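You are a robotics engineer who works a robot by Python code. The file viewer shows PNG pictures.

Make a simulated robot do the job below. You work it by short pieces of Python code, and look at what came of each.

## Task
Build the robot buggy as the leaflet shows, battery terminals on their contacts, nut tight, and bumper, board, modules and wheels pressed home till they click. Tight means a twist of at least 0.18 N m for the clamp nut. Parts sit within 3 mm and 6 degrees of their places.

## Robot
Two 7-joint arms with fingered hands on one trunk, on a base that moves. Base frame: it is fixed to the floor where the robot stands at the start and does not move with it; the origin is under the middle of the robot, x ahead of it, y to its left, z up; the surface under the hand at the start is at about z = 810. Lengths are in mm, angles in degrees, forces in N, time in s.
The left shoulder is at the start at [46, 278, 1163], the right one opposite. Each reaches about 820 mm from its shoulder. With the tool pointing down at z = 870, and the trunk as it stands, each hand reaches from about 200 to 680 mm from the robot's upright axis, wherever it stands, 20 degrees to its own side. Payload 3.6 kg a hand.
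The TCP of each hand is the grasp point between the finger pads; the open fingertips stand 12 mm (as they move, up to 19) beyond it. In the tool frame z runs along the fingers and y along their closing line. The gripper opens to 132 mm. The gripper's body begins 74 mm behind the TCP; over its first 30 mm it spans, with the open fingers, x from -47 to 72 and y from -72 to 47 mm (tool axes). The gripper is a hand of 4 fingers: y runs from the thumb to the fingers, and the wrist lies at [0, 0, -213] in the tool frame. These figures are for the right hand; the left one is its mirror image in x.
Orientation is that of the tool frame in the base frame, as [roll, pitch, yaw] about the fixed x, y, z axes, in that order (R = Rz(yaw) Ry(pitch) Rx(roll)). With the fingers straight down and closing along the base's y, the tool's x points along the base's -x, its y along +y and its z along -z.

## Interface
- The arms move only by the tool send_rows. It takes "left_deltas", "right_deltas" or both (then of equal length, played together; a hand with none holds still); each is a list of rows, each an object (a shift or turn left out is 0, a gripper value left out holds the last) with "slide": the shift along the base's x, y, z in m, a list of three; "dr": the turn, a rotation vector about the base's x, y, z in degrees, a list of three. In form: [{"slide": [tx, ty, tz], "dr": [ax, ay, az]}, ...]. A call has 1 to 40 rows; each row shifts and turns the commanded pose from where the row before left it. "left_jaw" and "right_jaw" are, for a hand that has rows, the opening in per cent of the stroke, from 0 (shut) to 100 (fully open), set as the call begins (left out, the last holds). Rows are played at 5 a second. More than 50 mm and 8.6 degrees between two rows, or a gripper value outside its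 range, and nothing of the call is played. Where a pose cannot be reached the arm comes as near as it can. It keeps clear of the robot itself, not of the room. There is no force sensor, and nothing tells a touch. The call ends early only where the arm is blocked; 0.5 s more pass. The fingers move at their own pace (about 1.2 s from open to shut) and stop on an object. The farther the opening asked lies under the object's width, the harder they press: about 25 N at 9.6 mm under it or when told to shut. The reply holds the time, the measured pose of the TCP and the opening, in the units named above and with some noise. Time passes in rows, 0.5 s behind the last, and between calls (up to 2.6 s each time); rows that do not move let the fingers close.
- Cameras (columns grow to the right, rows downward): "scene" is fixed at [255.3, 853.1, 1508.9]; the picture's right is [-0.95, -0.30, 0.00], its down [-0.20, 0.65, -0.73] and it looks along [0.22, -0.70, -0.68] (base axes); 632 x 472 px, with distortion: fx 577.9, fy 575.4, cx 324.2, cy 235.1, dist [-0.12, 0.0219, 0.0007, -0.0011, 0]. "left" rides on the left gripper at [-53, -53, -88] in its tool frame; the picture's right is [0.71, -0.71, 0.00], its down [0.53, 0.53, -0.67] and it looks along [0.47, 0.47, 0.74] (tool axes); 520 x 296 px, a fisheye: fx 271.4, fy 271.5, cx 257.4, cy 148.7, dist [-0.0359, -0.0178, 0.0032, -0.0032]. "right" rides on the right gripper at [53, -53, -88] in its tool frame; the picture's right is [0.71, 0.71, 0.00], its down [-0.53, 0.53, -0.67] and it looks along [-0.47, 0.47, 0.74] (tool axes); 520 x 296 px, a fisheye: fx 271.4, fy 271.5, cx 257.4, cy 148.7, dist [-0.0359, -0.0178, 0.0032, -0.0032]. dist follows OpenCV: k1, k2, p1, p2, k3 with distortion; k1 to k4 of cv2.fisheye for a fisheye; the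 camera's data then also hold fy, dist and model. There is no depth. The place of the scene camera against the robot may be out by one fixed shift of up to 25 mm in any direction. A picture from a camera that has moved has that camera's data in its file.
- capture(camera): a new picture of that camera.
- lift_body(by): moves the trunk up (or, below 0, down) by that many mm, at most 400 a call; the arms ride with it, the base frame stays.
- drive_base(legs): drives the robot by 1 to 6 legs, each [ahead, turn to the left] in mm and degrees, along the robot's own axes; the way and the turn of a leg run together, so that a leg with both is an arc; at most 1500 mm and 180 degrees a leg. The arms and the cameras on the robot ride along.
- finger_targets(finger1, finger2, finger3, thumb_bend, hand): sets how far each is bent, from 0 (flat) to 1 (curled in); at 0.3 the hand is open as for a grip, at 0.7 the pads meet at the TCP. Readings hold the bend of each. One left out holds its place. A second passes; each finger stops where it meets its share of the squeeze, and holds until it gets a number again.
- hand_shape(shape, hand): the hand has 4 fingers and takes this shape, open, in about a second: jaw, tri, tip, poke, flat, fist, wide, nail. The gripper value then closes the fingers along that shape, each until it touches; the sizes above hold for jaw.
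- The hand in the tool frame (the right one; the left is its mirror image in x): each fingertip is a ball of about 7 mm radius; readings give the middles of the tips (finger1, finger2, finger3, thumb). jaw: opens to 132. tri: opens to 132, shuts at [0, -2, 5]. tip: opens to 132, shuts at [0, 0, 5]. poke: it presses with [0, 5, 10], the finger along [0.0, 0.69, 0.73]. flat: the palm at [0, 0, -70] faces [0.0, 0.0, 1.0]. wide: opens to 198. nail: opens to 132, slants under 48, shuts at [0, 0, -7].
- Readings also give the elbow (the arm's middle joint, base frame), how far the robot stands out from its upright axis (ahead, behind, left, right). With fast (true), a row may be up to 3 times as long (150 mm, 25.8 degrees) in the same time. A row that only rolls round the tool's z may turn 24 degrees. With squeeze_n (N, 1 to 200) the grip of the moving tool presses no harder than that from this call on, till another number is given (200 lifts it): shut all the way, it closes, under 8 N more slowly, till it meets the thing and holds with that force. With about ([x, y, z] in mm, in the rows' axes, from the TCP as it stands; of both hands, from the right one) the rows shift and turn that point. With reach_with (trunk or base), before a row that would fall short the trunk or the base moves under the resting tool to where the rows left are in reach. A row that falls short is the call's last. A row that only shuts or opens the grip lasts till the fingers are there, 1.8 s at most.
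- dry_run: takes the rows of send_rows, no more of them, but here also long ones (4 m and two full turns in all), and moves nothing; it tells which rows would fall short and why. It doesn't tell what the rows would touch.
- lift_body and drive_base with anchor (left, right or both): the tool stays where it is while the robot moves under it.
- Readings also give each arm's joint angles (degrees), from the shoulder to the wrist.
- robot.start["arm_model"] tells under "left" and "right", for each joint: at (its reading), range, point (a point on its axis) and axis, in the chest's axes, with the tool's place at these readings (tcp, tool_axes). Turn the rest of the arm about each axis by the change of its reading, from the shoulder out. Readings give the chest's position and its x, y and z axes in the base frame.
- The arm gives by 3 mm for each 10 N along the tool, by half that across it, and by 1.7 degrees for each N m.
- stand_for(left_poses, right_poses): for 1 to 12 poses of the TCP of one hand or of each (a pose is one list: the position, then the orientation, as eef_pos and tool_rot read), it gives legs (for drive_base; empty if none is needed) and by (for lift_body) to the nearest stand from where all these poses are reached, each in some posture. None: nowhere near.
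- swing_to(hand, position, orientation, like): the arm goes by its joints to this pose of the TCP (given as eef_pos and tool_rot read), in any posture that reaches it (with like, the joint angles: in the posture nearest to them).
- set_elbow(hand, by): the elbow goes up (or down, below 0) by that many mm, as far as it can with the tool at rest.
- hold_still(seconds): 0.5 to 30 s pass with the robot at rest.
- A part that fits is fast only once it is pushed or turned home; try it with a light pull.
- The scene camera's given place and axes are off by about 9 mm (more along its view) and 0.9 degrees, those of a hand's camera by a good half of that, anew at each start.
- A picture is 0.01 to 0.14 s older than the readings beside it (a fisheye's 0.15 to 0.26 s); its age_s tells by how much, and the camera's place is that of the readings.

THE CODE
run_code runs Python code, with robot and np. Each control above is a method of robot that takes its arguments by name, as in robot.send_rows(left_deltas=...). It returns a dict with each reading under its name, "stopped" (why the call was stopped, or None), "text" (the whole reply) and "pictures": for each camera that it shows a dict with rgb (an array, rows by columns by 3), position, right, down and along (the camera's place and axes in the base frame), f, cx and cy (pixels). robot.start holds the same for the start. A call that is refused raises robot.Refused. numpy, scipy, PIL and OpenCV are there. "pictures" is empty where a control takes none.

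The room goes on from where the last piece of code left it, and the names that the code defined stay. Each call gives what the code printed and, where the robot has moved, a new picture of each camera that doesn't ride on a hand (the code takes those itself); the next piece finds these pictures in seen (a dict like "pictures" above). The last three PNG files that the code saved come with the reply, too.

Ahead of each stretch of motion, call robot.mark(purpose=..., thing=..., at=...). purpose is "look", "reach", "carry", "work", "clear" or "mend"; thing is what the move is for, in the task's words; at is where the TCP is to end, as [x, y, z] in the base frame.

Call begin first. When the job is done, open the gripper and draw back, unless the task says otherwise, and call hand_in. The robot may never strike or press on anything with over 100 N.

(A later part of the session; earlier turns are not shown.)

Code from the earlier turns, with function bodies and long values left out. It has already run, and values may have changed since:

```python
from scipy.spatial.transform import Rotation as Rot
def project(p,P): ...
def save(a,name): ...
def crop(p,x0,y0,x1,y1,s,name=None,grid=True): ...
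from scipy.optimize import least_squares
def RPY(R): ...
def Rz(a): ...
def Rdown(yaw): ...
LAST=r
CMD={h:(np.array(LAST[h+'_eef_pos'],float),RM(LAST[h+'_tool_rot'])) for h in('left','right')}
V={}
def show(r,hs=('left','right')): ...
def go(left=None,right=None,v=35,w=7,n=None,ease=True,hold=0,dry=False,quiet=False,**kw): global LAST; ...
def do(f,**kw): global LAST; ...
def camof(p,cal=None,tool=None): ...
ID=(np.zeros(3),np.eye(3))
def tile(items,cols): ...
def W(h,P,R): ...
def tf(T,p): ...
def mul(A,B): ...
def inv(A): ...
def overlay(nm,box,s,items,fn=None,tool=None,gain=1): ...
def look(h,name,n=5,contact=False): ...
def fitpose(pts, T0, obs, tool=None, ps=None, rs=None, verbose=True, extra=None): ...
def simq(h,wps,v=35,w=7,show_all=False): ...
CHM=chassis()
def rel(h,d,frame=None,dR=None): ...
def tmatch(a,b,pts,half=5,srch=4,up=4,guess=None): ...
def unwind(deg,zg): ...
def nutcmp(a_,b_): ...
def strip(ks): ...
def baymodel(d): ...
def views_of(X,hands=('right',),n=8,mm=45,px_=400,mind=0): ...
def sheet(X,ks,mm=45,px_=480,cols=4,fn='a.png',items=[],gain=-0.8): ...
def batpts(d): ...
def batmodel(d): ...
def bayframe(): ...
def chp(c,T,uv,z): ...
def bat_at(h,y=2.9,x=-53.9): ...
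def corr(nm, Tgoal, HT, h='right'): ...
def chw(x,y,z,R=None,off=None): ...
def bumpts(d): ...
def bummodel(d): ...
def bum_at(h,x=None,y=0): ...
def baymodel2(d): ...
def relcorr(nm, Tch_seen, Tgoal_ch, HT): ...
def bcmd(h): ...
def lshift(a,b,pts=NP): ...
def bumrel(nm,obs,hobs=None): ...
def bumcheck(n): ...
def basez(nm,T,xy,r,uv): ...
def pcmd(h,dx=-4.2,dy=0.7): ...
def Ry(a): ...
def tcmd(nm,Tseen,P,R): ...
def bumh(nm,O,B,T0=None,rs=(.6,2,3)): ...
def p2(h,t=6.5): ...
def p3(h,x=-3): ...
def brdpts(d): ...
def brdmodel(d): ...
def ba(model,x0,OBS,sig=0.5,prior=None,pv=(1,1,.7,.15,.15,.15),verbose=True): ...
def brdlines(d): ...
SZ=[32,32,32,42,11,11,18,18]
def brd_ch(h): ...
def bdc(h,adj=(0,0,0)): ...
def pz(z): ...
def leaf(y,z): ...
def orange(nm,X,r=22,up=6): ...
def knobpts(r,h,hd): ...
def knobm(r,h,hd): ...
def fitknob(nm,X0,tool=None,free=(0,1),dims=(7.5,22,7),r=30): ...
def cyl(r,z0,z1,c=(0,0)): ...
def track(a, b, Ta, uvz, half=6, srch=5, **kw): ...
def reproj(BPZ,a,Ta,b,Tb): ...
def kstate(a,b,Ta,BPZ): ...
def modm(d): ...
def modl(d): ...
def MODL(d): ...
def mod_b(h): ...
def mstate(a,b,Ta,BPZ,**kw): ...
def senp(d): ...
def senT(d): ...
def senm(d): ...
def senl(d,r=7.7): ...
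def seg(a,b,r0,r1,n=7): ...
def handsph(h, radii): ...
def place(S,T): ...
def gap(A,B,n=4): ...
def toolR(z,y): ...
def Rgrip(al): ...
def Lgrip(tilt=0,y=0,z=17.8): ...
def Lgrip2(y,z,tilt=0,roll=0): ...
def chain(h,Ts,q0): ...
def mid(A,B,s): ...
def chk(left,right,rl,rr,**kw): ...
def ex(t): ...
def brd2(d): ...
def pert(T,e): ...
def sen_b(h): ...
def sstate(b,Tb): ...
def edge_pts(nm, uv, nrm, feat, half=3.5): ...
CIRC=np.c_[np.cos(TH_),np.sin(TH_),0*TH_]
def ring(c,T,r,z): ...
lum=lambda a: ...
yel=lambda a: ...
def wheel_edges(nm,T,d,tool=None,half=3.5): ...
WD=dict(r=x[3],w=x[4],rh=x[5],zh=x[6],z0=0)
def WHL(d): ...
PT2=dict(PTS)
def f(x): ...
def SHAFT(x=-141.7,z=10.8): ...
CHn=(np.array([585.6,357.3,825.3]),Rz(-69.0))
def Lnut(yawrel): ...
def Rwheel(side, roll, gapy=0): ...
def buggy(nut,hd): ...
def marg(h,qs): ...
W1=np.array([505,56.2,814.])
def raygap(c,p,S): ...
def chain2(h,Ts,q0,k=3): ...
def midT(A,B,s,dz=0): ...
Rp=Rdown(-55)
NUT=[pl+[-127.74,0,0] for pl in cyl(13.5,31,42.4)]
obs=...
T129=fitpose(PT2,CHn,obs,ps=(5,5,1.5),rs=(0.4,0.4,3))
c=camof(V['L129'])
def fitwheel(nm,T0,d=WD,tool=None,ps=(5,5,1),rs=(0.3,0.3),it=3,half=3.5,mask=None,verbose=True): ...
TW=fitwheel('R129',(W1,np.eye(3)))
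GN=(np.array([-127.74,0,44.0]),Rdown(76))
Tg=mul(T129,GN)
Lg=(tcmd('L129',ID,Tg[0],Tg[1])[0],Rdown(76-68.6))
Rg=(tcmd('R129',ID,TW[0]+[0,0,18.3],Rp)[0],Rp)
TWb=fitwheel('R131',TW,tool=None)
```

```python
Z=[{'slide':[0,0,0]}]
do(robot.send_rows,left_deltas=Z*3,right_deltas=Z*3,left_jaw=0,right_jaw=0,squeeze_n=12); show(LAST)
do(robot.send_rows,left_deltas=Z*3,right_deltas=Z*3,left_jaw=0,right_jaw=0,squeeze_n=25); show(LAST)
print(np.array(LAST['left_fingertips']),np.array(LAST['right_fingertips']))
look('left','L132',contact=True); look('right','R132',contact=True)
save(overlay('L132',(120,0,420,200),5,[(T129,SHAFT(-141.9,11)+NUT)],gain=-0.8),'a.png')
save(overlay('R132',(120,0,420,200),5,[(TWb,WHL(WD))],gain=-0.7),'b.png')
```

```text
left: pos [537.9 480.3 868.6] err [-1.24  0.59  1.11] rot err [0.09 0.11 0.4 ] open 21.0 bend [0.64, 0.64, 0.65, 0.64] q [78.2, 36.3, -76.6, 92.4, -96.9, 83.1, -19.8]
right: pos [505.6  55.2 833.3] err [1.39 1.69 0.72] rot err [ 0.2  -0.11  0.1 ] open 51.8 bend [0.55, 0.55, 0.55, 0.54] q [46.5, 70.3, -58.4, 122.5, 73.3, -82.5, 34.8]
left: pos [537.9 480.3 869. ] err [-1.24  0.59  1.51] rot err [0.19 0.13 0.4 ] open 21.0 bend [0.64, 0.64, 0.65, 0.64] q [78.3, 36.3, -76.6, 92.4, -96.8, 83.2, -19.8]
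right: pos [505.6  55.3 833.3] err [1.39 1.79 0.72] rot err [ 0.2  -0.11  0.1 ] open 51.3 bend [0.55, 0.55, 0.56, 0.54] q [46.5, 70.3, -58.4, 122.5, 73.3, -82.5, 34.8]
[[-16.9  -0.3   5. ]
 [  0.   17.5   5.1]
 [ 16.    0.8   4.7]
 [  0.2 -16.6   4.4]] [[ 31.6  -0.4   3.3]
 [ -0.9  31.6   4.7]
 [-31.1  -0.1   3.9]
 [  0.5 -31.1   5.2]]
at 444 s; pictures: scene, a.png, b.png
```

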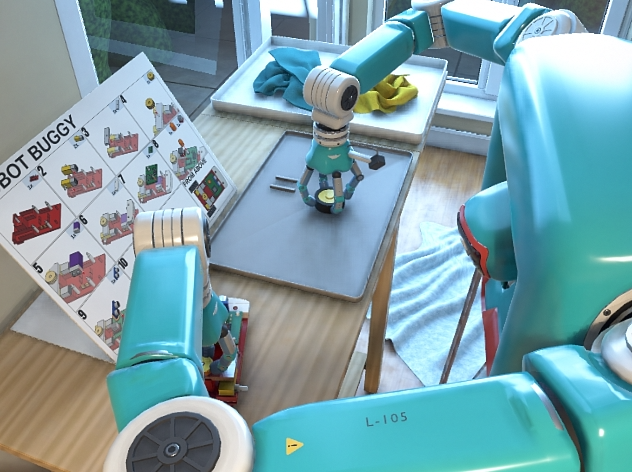

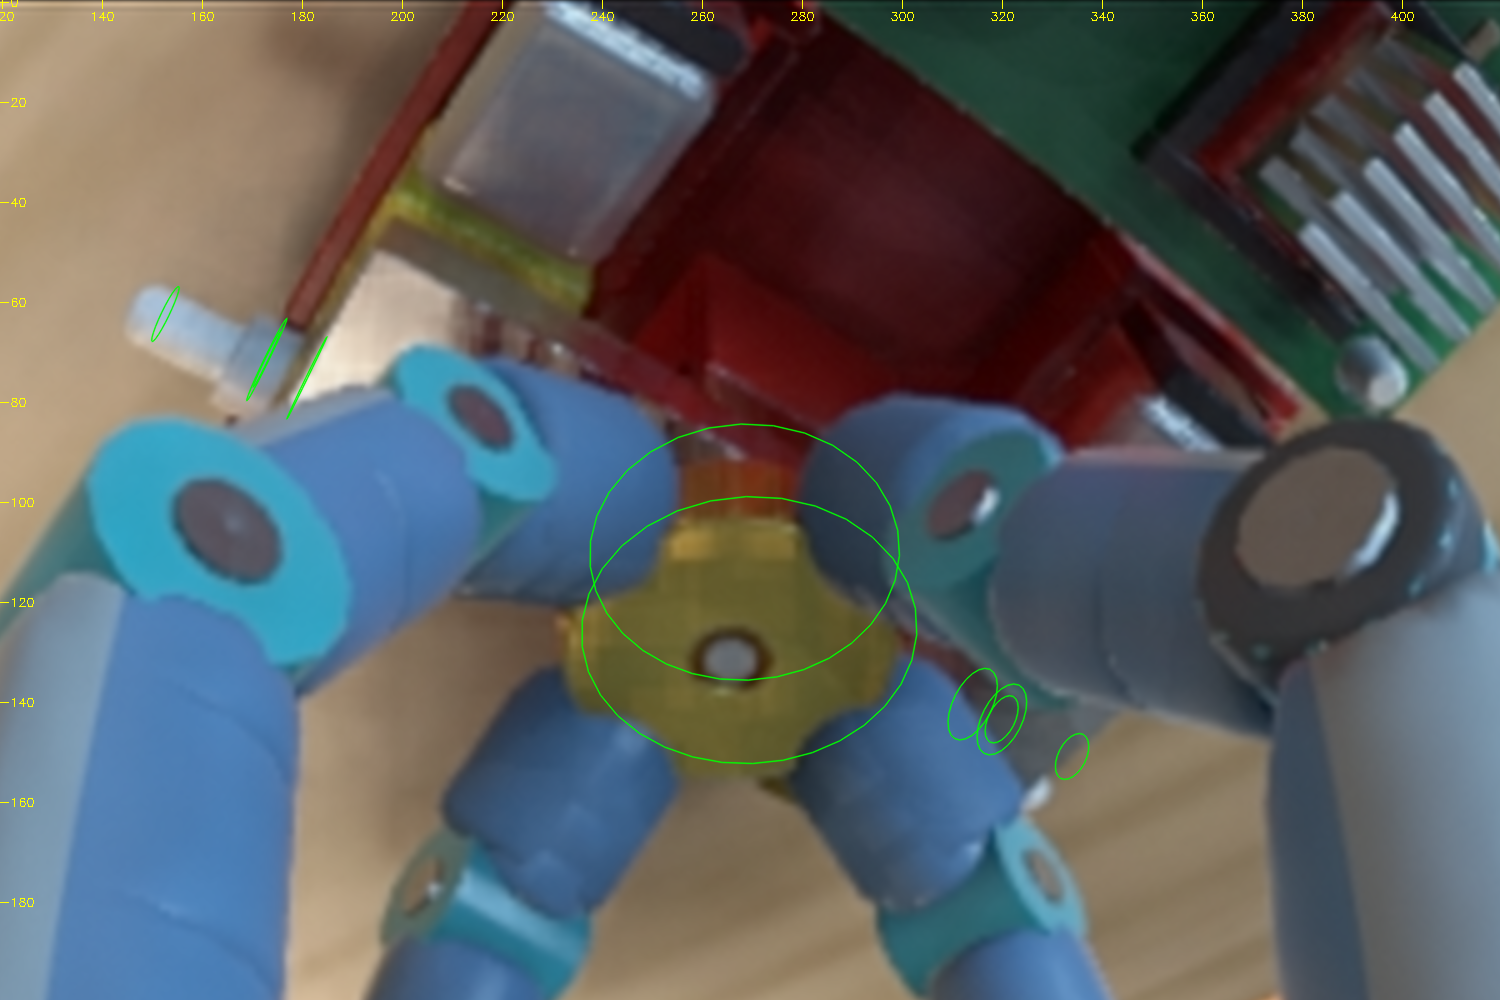

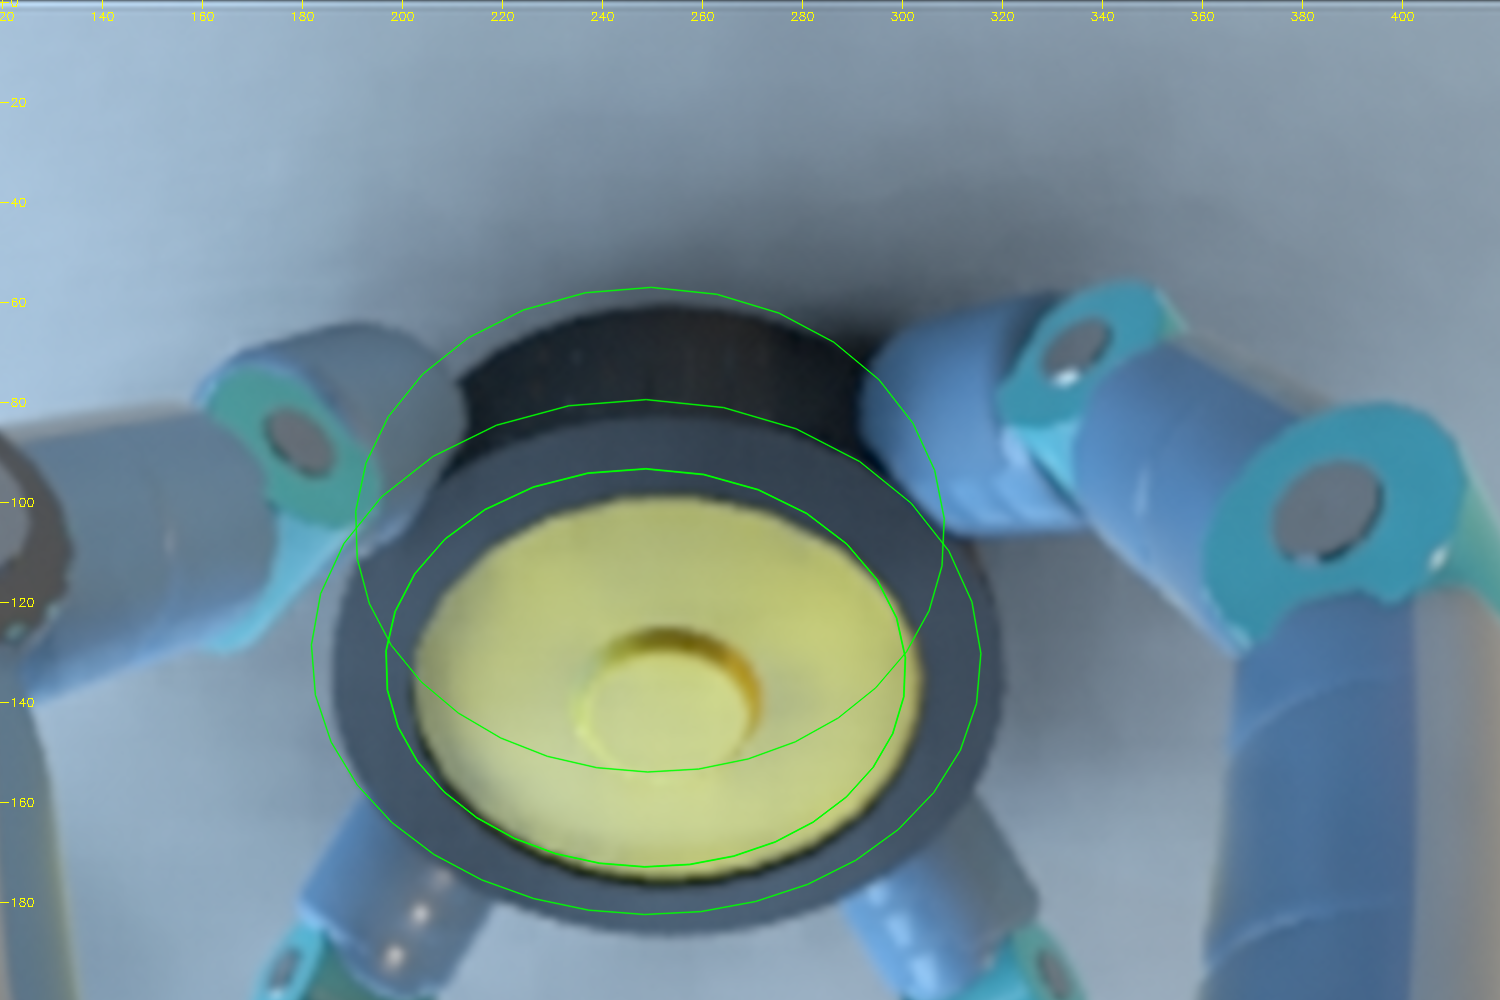

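```python
look('right','R132b',contact=True); look('left','L132b',contact=True)
# refine the wheel's size from three views, wheel flat on the tray
d=dict(WD); names=['R129','R130','R131']; Ts={n:(TW[0].copy(),np.eye(3)) for n in names}
for it in range(3):
    E={n:wheel_edges(n,Ts[n],d,None,3.5 if it==0 else 2) for n in names}
    def f(x):
        dd={'r':x[0],'w':x[1],'rh':x[2],'zh':x[3],'z0':0}; r=[]
        for i,n in enumerate(names):
            t=(TW[0]+x[4+3*i:7+3*i],np.eye(3)); c=camof(V[n])
            r+=[((project(c,tf(t,CIRC*dd[a]+[0,0,dd[z]]))-e)*nn).sum(1)[ok]/0.5 for a,z,ok,e,nn in E[n]]
        D=x[4:].reshape(3,3); r.append(((D-D.mean(0))/0.4).ravel()); r.append([(TW[0][2]+D[:,2].mean()-814.2)/0.7])
        return np.concatenate(r)
    s=least_squares(f,np.r_[d['r'],d['w'],d['rh'],d['zh'],np.zeros(9)],loss='soft_l1',f_scale=0.7); x=s.x
    d={'r':x[0],'w':x[1],'rh':x[2],'zh':x[3],'z0':0}; Ts={n:(TW[0]+x[4+3*i:7+3*i],np.eye(3)) for i,n in enumerate(names)}
print(x.round(2),np.sqrt(np.mean(s.fun**2))*0.5)
WD2=d
HW0=(np.array([0,0,16.5]),np.diag([1.,-1,-1]))
def notfingers(e): return ~(((e[:,0]<217)&(e[:,1]<112))|((e[:,0]>288)&(e[:,1]<110)))
HW=fitwheel('R132b',HW0,WD2,tool=ID,ps=(2,2,2),rs=(3,3),mask=notfingers,half=4.5); print(HW[0],HW[1][:,2])
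save(overlay('R132b',(160,40,350,200),7,[(HW,WHL(WD2))],tool=ID,gain=-0.7),'b.png')
save(overlay('R131',(160,40,350,200),7,[(Ts['R131'],WHL(WD2))],gain=-0.7),'a.png')
save(overlay('L132b',(120,0,420,200),6,[],gain=-0.7),'c.png')
```

```text
[27.71 19.18 21.24 18.52  0.42 -0.07 -0.54  0.04 -0.08 -0.28  0.27  0.01  0.12] 0.28598393736936295
d [-0.56 -0.83 -0.3   0.93 -0.06] +- [0.13 0.11 0.14 0.24 0.25] n [70, 41, 13] rms px 0.27
[-0.56  0.83 16.8 ] [-0.    0.02 -1.  ]
at 444 s; pictures: b.png, a.png, c.png
```

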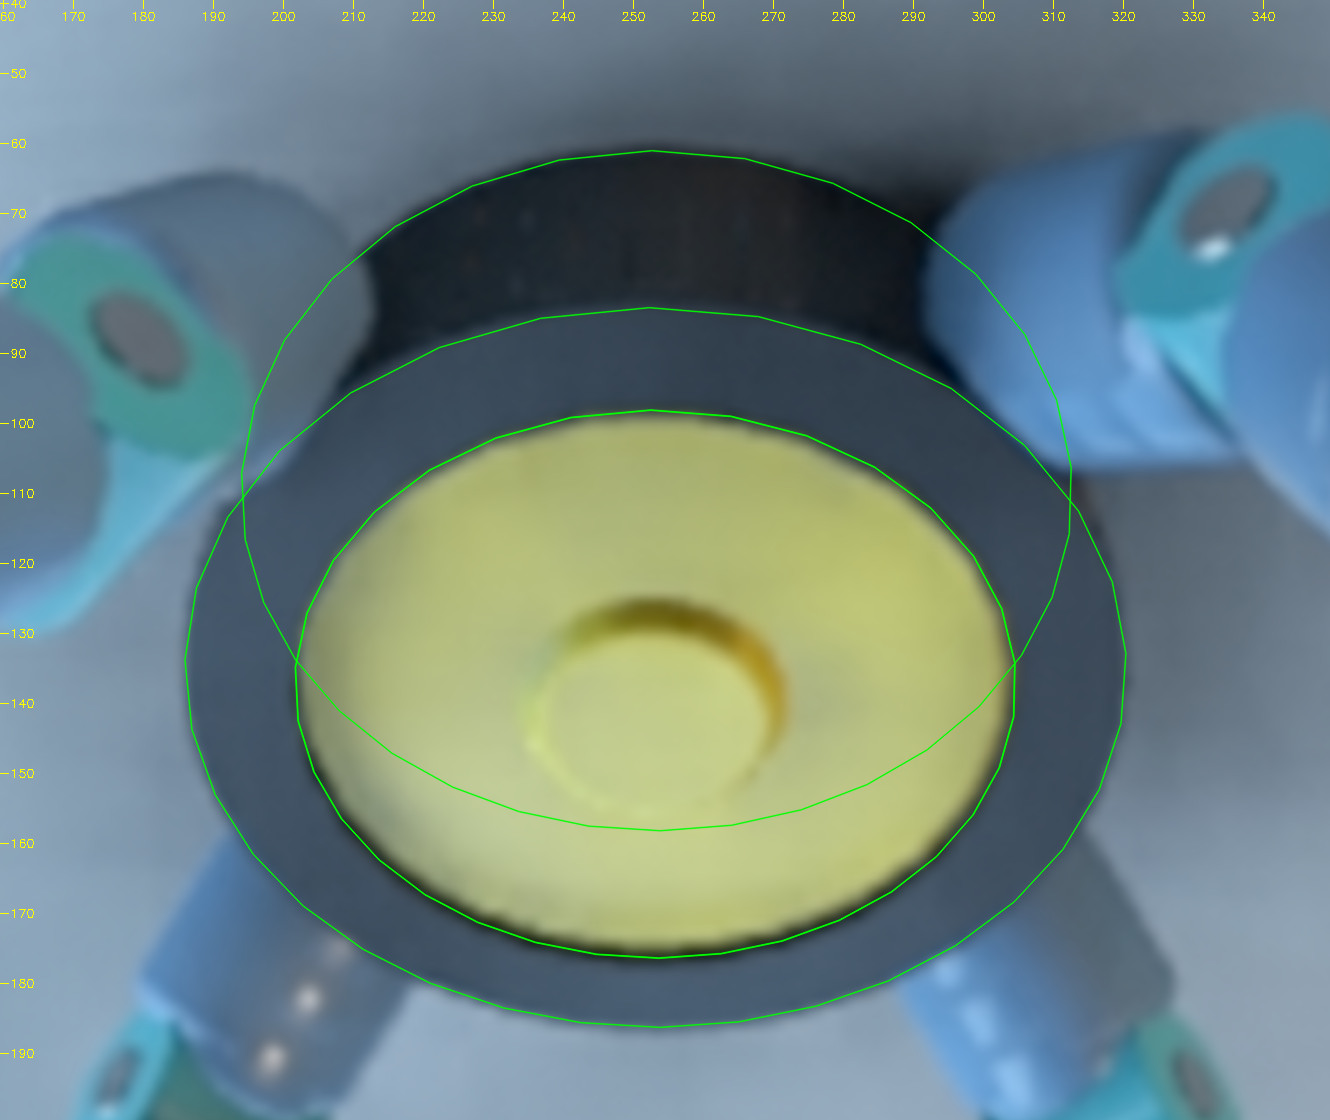

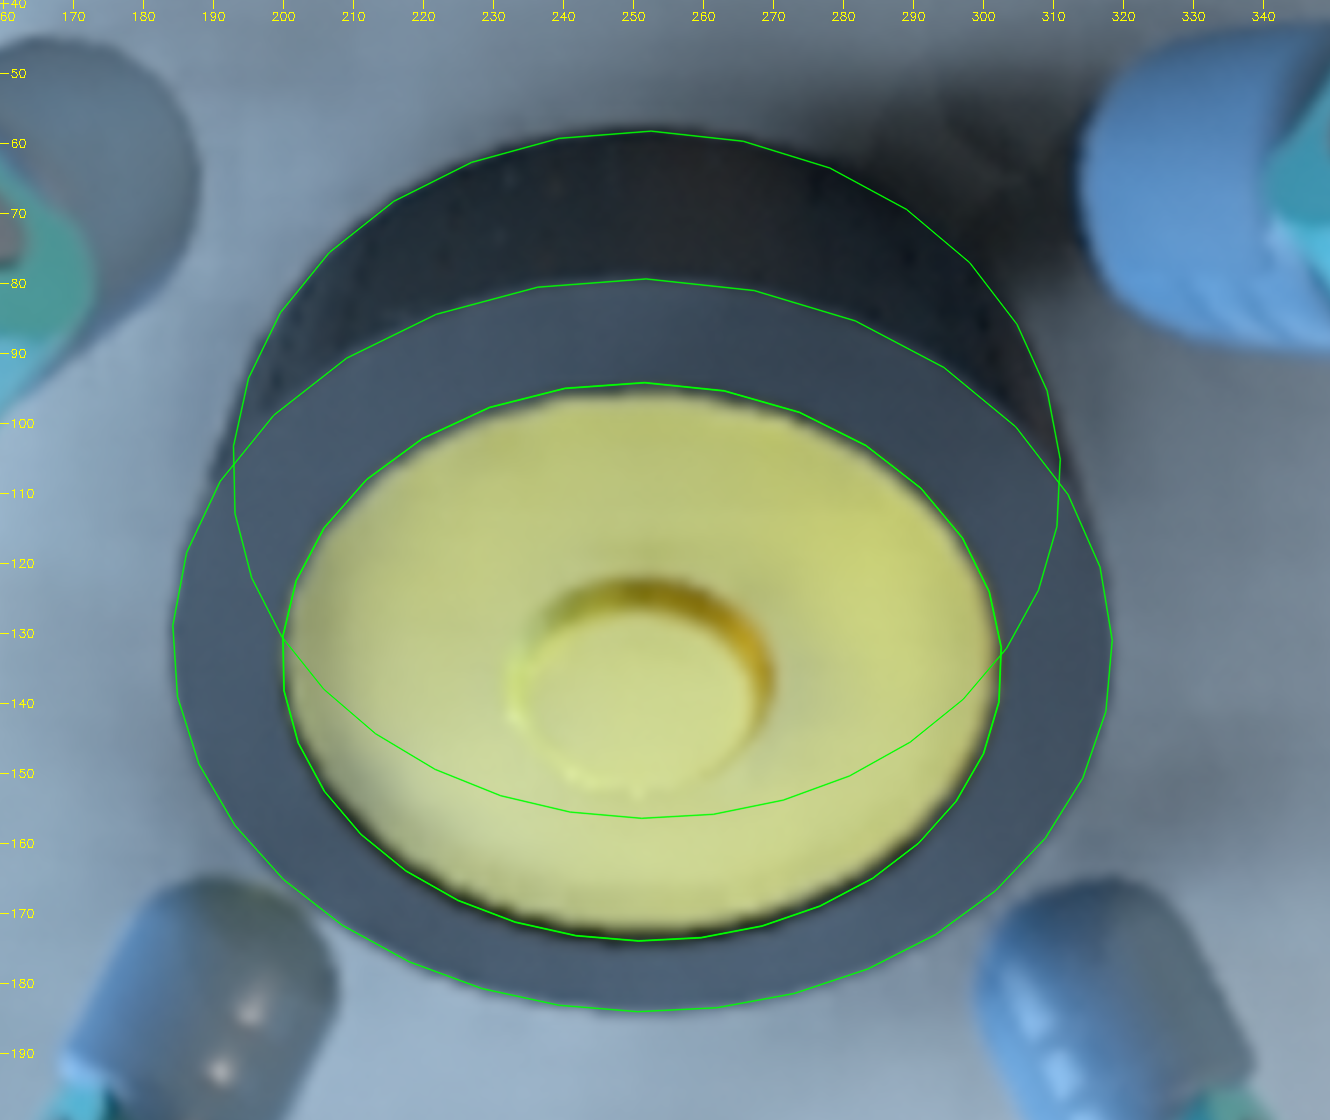

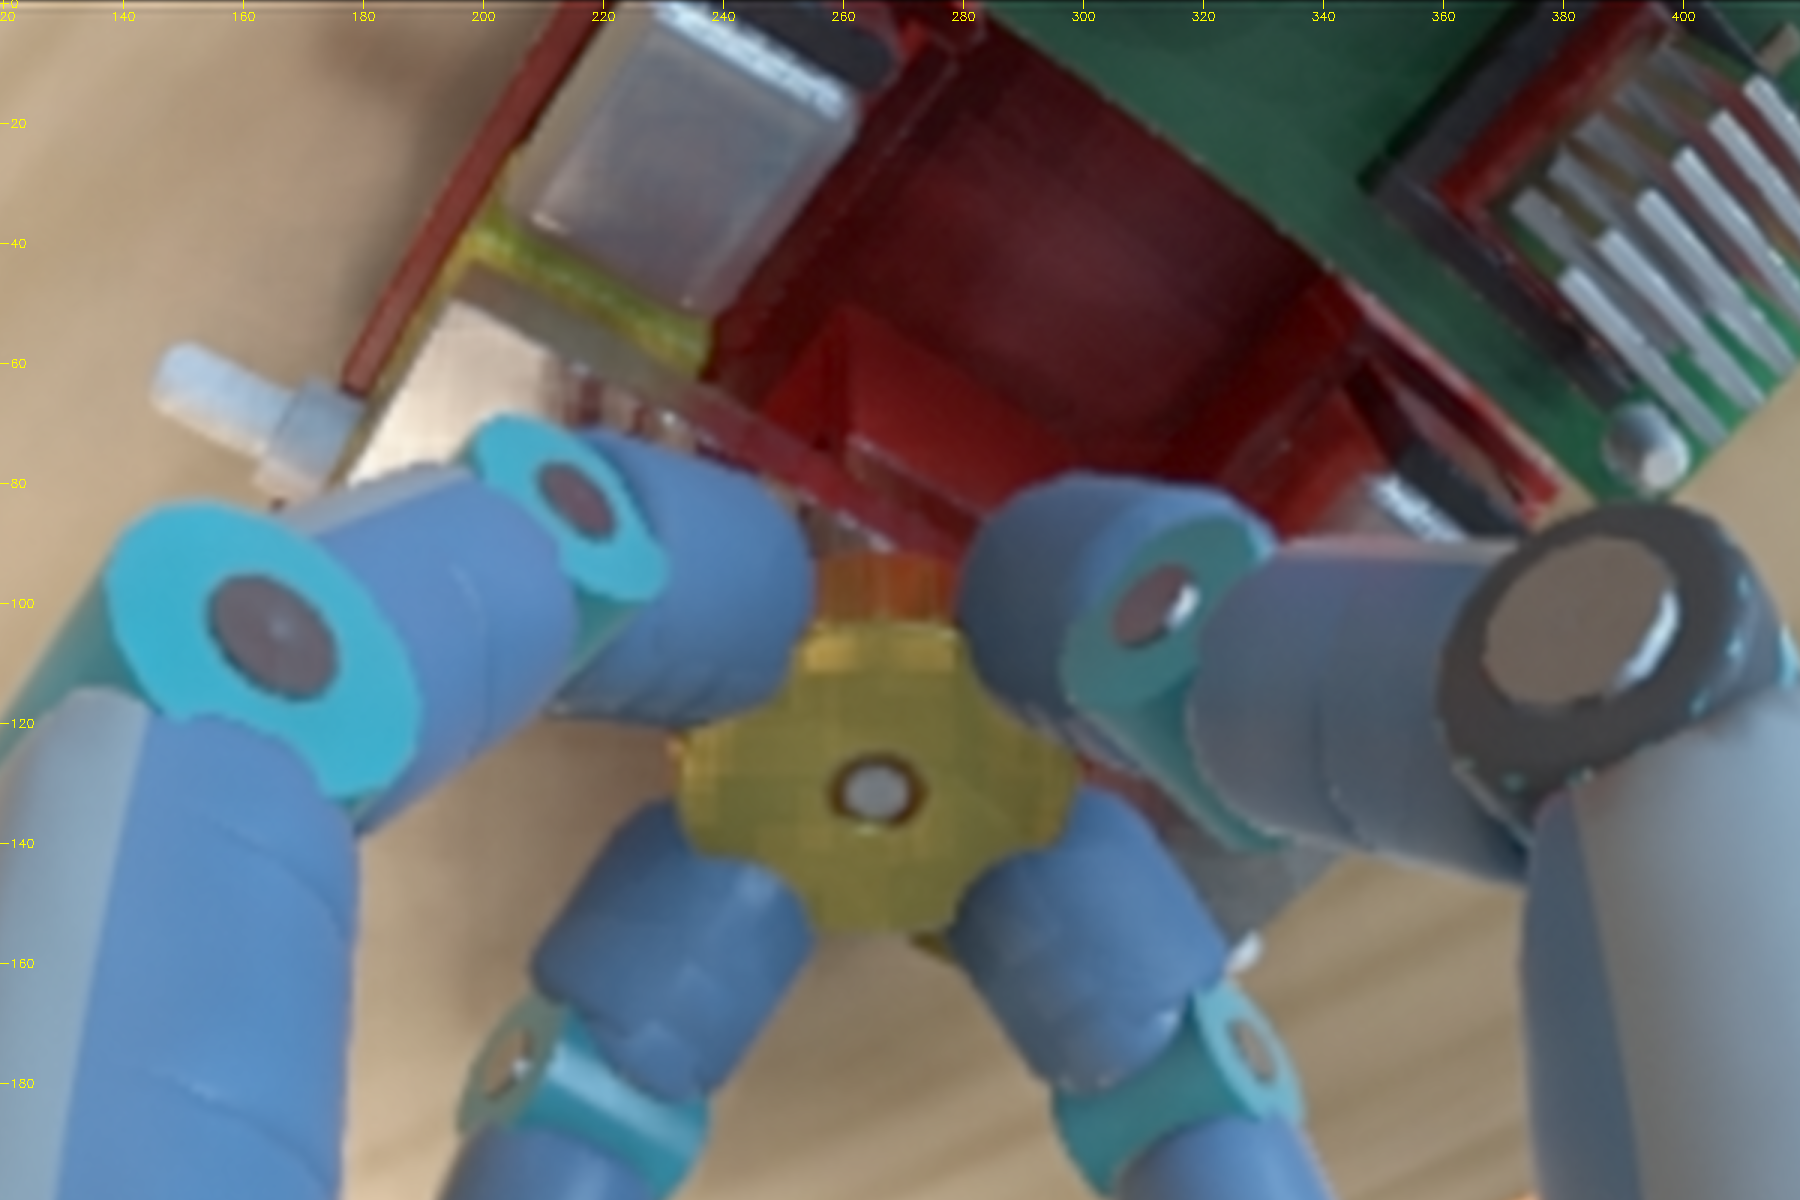

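```python
robot.mark(purpose='carry',thing='first wheel, and the buggy lifted so the wheel clears the table',at=[525,355,955])
go(left=[rel('left',[0,0,25])],right=[rel('right',[0,0,30])],n=5,hold=2)
print(np.array(LAST['left_fingertips']))
look('left','L133',contact=True); look('right','R133',contact=True); look('scene','S89')
save(overlay('L133',(120,0,420,200),6,[],gain=-0.7),'c.png')
save(tile([crop(V['S88'],170,270,290,420,5),crop(V['S89'],170,270,290,420,5)],2),'a.png')
```

```text
left: pos [537.7 479.9 894.1] err [-1.44  0.19  1.61] rot err [0.47 0.26 0.4 ] open 21.7 bend [0.64, 0.65, 0.65, 0.64] q [80.3, 37.1, -75.2, 93.3, -94.7, 85.4, -19.5]
right: pos [505.8  55.6 863.8] err [1.59 2.09 1.22] rot err [ 0.2  -0.11  0.1 ] open 51.3 bend [0.55, 0.55, 0.56, 0.54] q [49.0, 72.3, -56.0, 124.6, 77.5, -85.1, 35.3]
[[-16.9  -0.3   5. ]
 [  0.3  15.8   4.5]
 [ 14.5  -0.4   4. ]
 [  0.2 -16.6   4.4]]
at 446 s; pictures: scene, c.png, a.png
```

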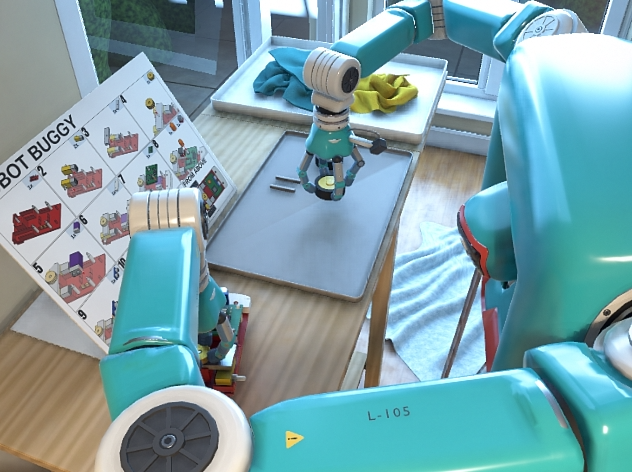

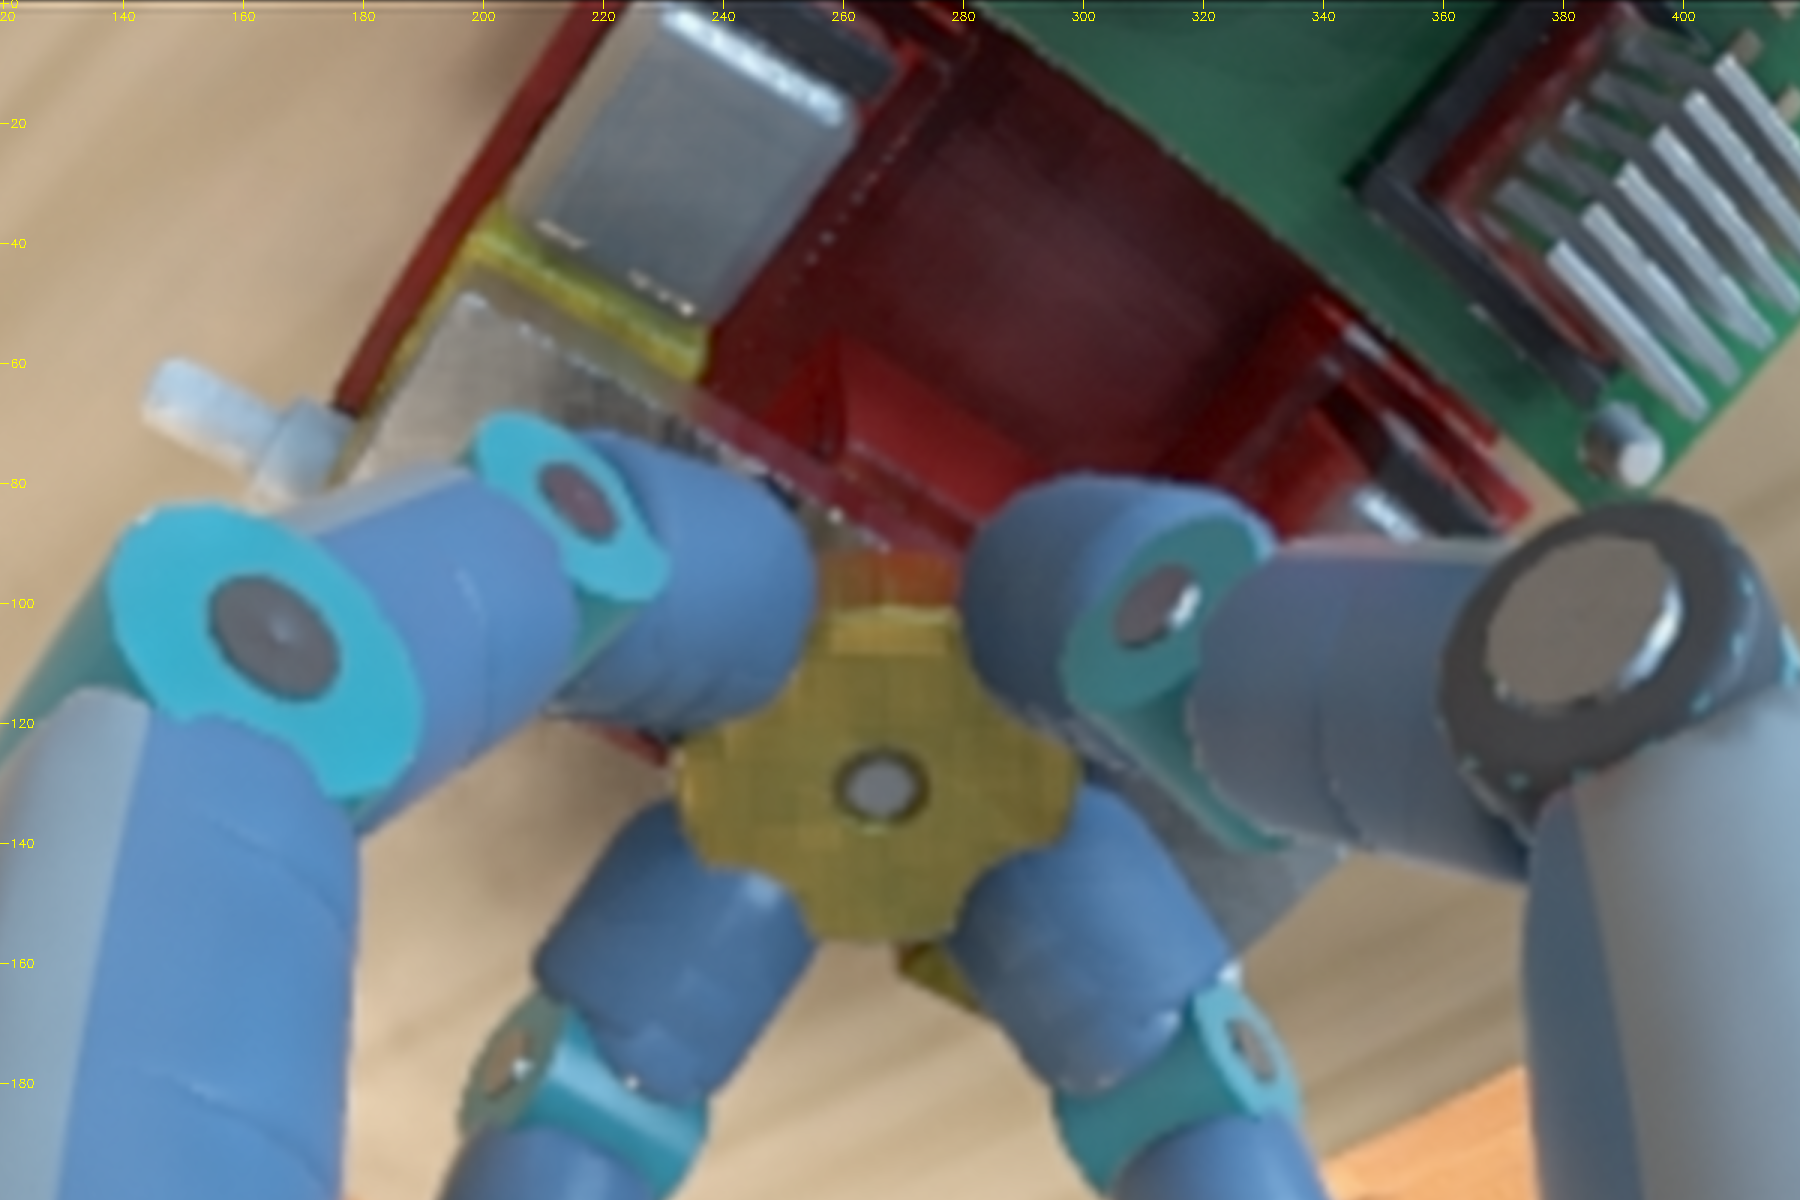

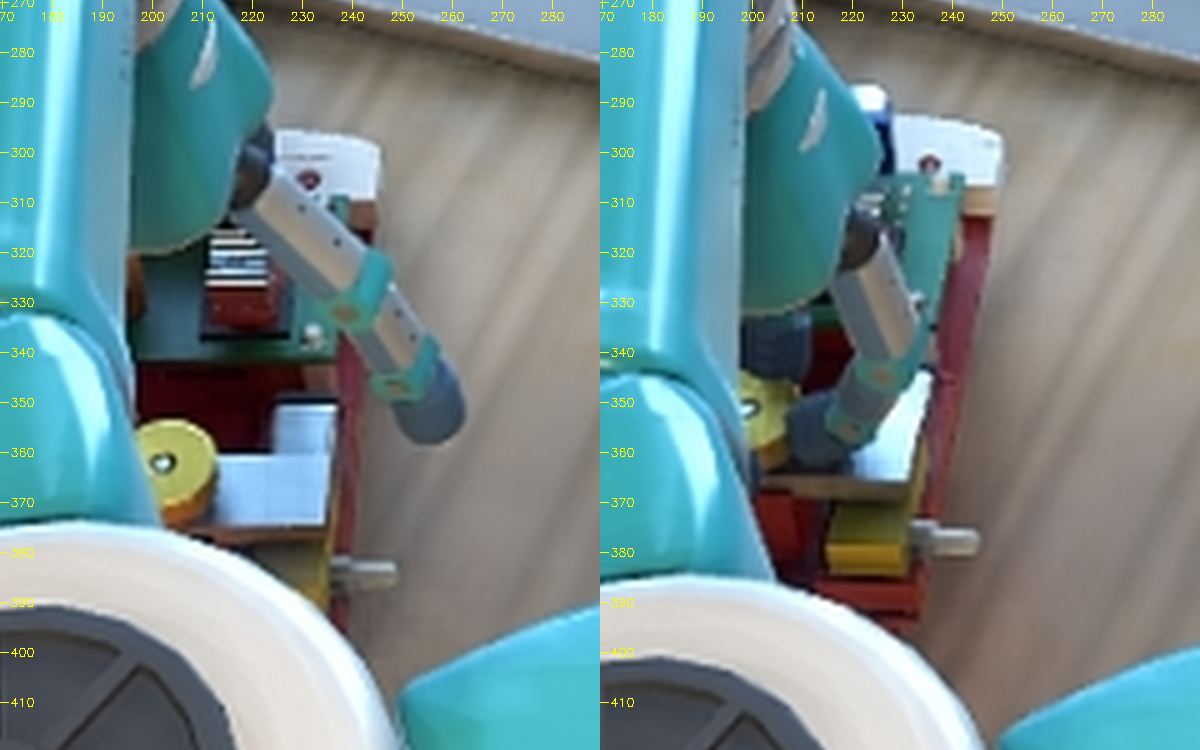

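```python
PT2.update(barLF=np.array([-116.6,40.2,30.5]),barRF=np.array([-116.7,-40.4,30.5]),Ltip=np.array([-142.3,58,11.]),Rtip=np.array([-142.3,-58,11.]),Lcol=np.array([-142.3,47.2,11.]))
c=camof(V['L131'])
o131=[('L131','stud2',(269.8,127.4)),('L131','barLF',(196.3,47.3)),('L131','barRF',(351.5,133.7)),('L131','RR',(400.2,68.3)),('L131','rfo',(384,73.7),1),('L131','Ltip',(149.8,62.8),1.2),('L131','Rtip',(334.7,153),1.2)]
T131=fitpose(PT2,T129,o131,ps=(2,2,1.5),rs=(0.3,0.3,1))
# heatsink fin top corner, triangulated from L129 and L131
def tri_ch(vs):
    def f(P): return np.concatenate([project(camof(V[n],tool=tl),tf(T,P))-uv for n,T,tl,uv in vs])
    s=least_squares(f,[-80,-10,45]); return s.x,s.fun.round(1)
print(tri_ch([('L129',T129,None,(338.2,13.3)),('L131',T131,None,(380.5,35))]))
print('RR',tri_ch([('L129',T129,None,(361.5,41)),('L131',T131,None,(400.2,68.3))]))
print('sock',chp(c,T131,(345.8,21.8),28.3),chp(camof(V['L129']),T129,(316.3,7.3),28.3))
save(tile([crop(V[n],330,0,440,110,5) for n in('L131','L132b','L133')]+[crop(V[n],135,25,245,135,5) for n in('L131','L132b','L133')],3),'a.png')
```

```text
d [-0.73 -0.91 -0.32 -0.01  0.06 -0.33] +- [0.46 0.26 0.59 0.26 0.26 0.23]
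res [('stud2', [0.2, 0.6]), ('barLF', [-0.5, 0.0]), ('barRF', [0.2, -0.6]), ('RR', [-0.0, 0.0]), ('rfo', [-0.6, 0.6]), ('Ltip', [0.6, -1.0]), ('Rtip', [0.2, -0.2])]
(array([-72.71,  -8.67,  45.17]), array([ 0.2, -0.5, -0.2,  0.3]))
RR (array([-77.59, -34.53,  31.4 ]), array([ 0.5, -0.7, -0.4,  0.5]))
sock [-77.46  -2.95  28.3 ] [-77.82  -3.26  28.3 ]
at 446 s; pictures: a.png
```

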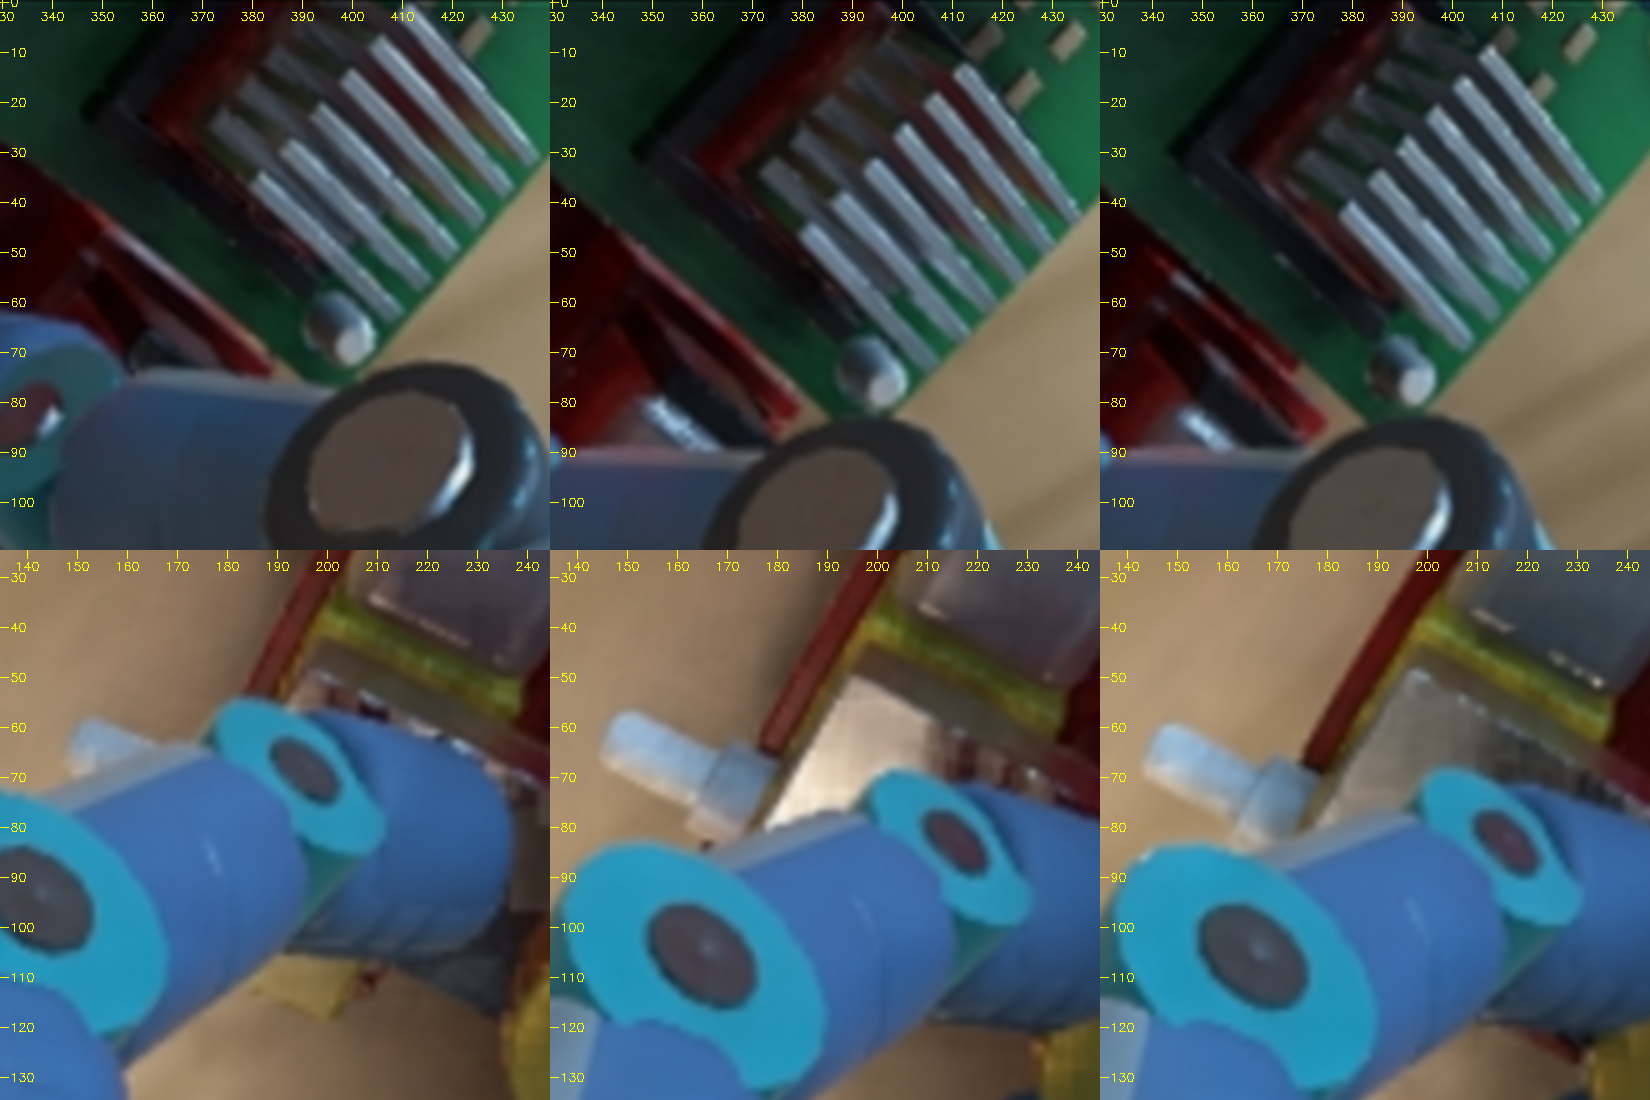

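```python
P1,_=tri_ch([('L129',T129,None,(338.2,13.3)),('L131',T131,None,(380.5,35))])
PT2.update(fin1=P1,fin1b=chp(c,T131,(409,62.8),P1[2]),fin6b=chp(c,T131,(435.8,31.3),P1[2]),sock=np.array([-77.6,-3.1,28.3]),RRt=np.array([-77.5,-34.3,31.7]))
PT2['fin6']=PT2['fin1']+PT2['fin6b']-PT2['fin1b']; print(PT2['fin1b'],PT2['fin6b'])
H0=mul(inv(V['L131']['tool']),T131)
def inhand(nm,pts,T0,**kw):
    T=fitpose(PT2,T0,[(nm,k,uv)+((s,) if s else ()) for k,uv,s in pts],tool=ID,ps=(5,5,5),rs=(8,8,8),**kw)
    Tw=mul(V[nm]['tool'],T); print(nm,'world',Tw[0].round(1),RPY(Tw[1]),'tool in chassis',inv(T)[0].round(1)); return T
H132=inhand('L132b',[('stud2',(265.7,131.3),0.5),('barLF',(195,49.5),0),('RRt',(396.5,77.5),0),('rfo',(379.5,81.5),1),('Ltip',(146.7,62),1),('fin1',(380.7,45),0),('fin1b',(406.5,73.3),0),('fin6',(411.7,13),0),('fin6b',(435,42.8),0),('sock',(345.8,29.8),1),('Lcol',(165.7,70.3),1)],H0)
H133=inhand('L133',[('stud2',(266.3,130.5),0.5),('barLF',(197.3,47.8),0),('RRt',(392.7,76.6),0),('rfo',(374.8,84.5),1),('Ltip',(145.2,64.5),1),('fin1',(378.6,40.7),0),('fin1b',(402.8,68.8),0),('fin6',(406.9,9.5),0),('fin6b',(429.2,39),0),('sock',(343.3,29.3),1),('Lcol',(163.8,73.5),1),('barRF',(344.6,142),1)],H0)
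Tw=mul(V['L133']['tool'],H133); print('caster z',tf(Tw,np.array([-19,0,-14.2])),'feet',tf(Tw,np.array([-156,35,-14.2])))
```

```text
[-72.74 -25.43  45.17] [-55.39 -25.45  45.17]
d [ 5.49  1.07 -0.77 -0.11 -1.09  2.83] +- [0.58 0.22 0.91 0.47 0.43 0.25]
res [('stud2', [0.4, 0.8]), ('barLF', [-0.3, -0.4]), ('RRt', [0.1, -0.2]), ('rfo', [-0.5, -0.5]), ('Ltip', [0.2, -1.3]), ('fin1', [-0.3, 0.5]), ('fin1b', [0.2, -0.2]), ('fin6', [-0.6, -0.6]), ('fin6b', [0.0, 0.4]), ('sock', [0.2, 0.1]), ('Lcol', [0.1, -0.3])]
L132b world [579.4 360.2 826.5] [  1.04  -0.09 -71.69] tool in chassis [-126.4    0.1   43.8]
d [ 9.29  4.31 10.86 -5.36  1.12  4.02] +- [0.6  0.3  0.94 0.49 0.42 0.24]
res [('stud2', [0.5, 1.0]), ('barLF', [-1.0, -0.6]), ('RRt', [0.2, 0.0]), ('rfo', [-0.2, -0.2]), ('Ltip', [0.3, -1.4]), ('fin1', [-0.4, 0.4]), ('fin1b', [0.9, 0.0]), ('fin6', [-1.2, -0.4]), ('fin6b', [-0.0, 0.1]), ('sock', [0.3, 0.6]), ('Lcol', [0.4, -0.5]), ('barRF', [-0.3, -1.3])]
L133 world [574.6 362.4 838.2] [ -0.08   5.78 -72.83] tool in chassis [-127.3   -0.1   43.2]
caster z [568.61 381.79 825.94] feet [561.81 522.36 839.68]
at 446 s; pictures: none, as the robot has not moved
```

```python
look('left','L133b',contact=True)
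pp=[(266.3,130.5),(197.3,47.8),(392.7,76.6),(378.6,40.7),(406.9,9.5),(146,64.5),(429,39)]
print(tmatch('L133','L133b',pp,half=6,srch=3)-np.c_[np.array(pp),np.zeros(len(pp))])
HW=fitwheel('R133',HW,WD2,tool=ID,ps=(2,2,2),rs=(3,3),mask=notfingers,half=3); print(HW[0],HW[1][:,2].round(3))
def Bpose(nut,hd): R=Rz(hd); return (np.array(nut,float)-R@np.array([-127.74,0,43.]),R)
def wheel_tool(side,roll,face,HWx):
    # right tool pose in the chassis frame, with the wheel's bore face at |y|=face on the shaft's axis
    R=Rwheel(side,roll)[1]; a=R@HWx[1][:,2]; t=np.array([0,side,0.]); v=np.cross(a,t); R=Rot.from_rotvec(v).as_matrix()@R
    return (np.array([SX,side*face,SZ])-R@HWx[0],R)
SX,SZ=-142.2,11.0
B1=Bpose((548,430,985),-10); TL=mul(B1,inv(H133)); Lc=W('left',*TL)
TR=mul(B1,wheel_tool(-1,90,58+65,HW)); Rc=W('right',*TR); print(Lc[0],RPY(Lc[1]),Rc[0],RPY(Rc[1]))
Lw=[midT(CMD['left'],Lc,0.4,15),Lc]
Rw=[midT(CMD['right'],Rc,0.35,22),midT(CMD['right'],Rc,0.7,14),Rc]
o=chk(Lw,Rw,[17]*4,[32]*4,v=25,w=5.5)
go(left=Lw,right=Rw,v=25,w=5.5,dry=True); simq('right',Rw,25,5.5); simq('left',Lw,25,5.5)
print('bumper corners',tf(B1,np.array([[2,45,0],[2,-45,0],[13,0,0]])))
```

```text
[[-0.01  0.01  1.  ]
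 [ 0.    0.01  1.  ]
 [ 0.   -0.    1.  ]
 [ 0.    0.    1.  ]
 [-0.   -0.    1.  ]
 [-0.   -0.    1.  ]
 [ 0.    0.    1.  ]]
d [-0.19 -0.17 -0.19 -0.2   0.19] +- [0.12 0.11 0.14 0.25 0.25] n [70, 42, 13] rms px 0.25
[-0.75  1.   16.99] [ 0.    0.01 -1.  ]
[548.99 429.79 984.38] [-174.69    0.8  -109.34] [507.51 293.69 952.64] [ 89.14 -45.   170.18]
rows 19 min gap (87.4, 'f3', 'f2') lowest L 883 lowest R 853
19 rows; every row is in reach
left fingertips at the last pose, as now bent (base frame): [[555.0, 445.0, 982.0], [534.0, 434.0, 981.0], [544.0, 415.0, 983.0], [564.0, 424.0, 983.0]]
right fingertips at the last pose, as now bent (base frame): [[487.0, 303.0, 975.0], [531.0, 296.0, 976.0], [530.0, 296.0, 932.0], [488.0, 305.0, 932.0]]
right end q [ 14.  40. -31. 118. 108. -27. -19.] worst 0.0 min [ 14.  40. -55. 118.  78. -83. -19.] max [ 48.  77. -31. 130. 108. -24.  35.] elbow [ 289. -139.  911.]
left end q [ 89.  34. -70.  93. -92.  90.  49.] worst 0.0 min [ 80.  34. -75.  93. -95.  85. -18.] max [ 89.  37. -70.  94. -92.  90.  49.] elbow [ 396.  690. 1180.]
bumper corners [[683.58 451.79 942.  ]
 [667.95 363.15 942.  ]
 [686.6  405.56 942.  ]]
at 446 s; pictures: scene
```

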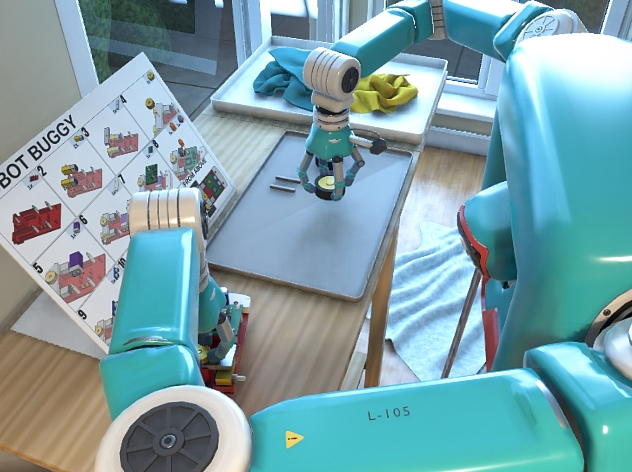

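```python
robot.mark(purpose='carry',thing='first wheel to the right motor shaft',at=mul(B1,wheel_tool(-1,90,47,HW))[0].tolist())
go(left=Lw,right=Rw,v=25,w=5.5,hold=3); print(LAST['right_elbow'],LAST['left_elbow'])
look('left','L134'); look('right','R134'); look('scene','S90')
save(tile([crop(V['L134'],0,0,520,296,3,grid=False),crop(V['R134'],0,0,520,296,3,grid=False)],1),'b.png')
```

```text
left: pos [548.8 429.2 986.7] err [-0.19 -0.59  2.32] rot err [0.07 0.2  0.24] open 22.4 bend [0.64, 0.65, 0.65, 0.63] q [89.2, 33.5, -69.6, 93.0, -91.8, 90.4, 48.9]
right: pos [508.2 294.8 953. ] err [0.69 1.11 0.36] rot err [ 0.08 -0.11  0.22] open 51.3 bend [0.55, 0.55, 0.56, 0.54] q [14.8, 40.6, -32.2, 117.6, 109.3, -26.0, -19.6]
[292.0, -140.0, 914.4] [395.5, 690.4, 1183.8]
at 451 s; pictures: scene, b.png
```

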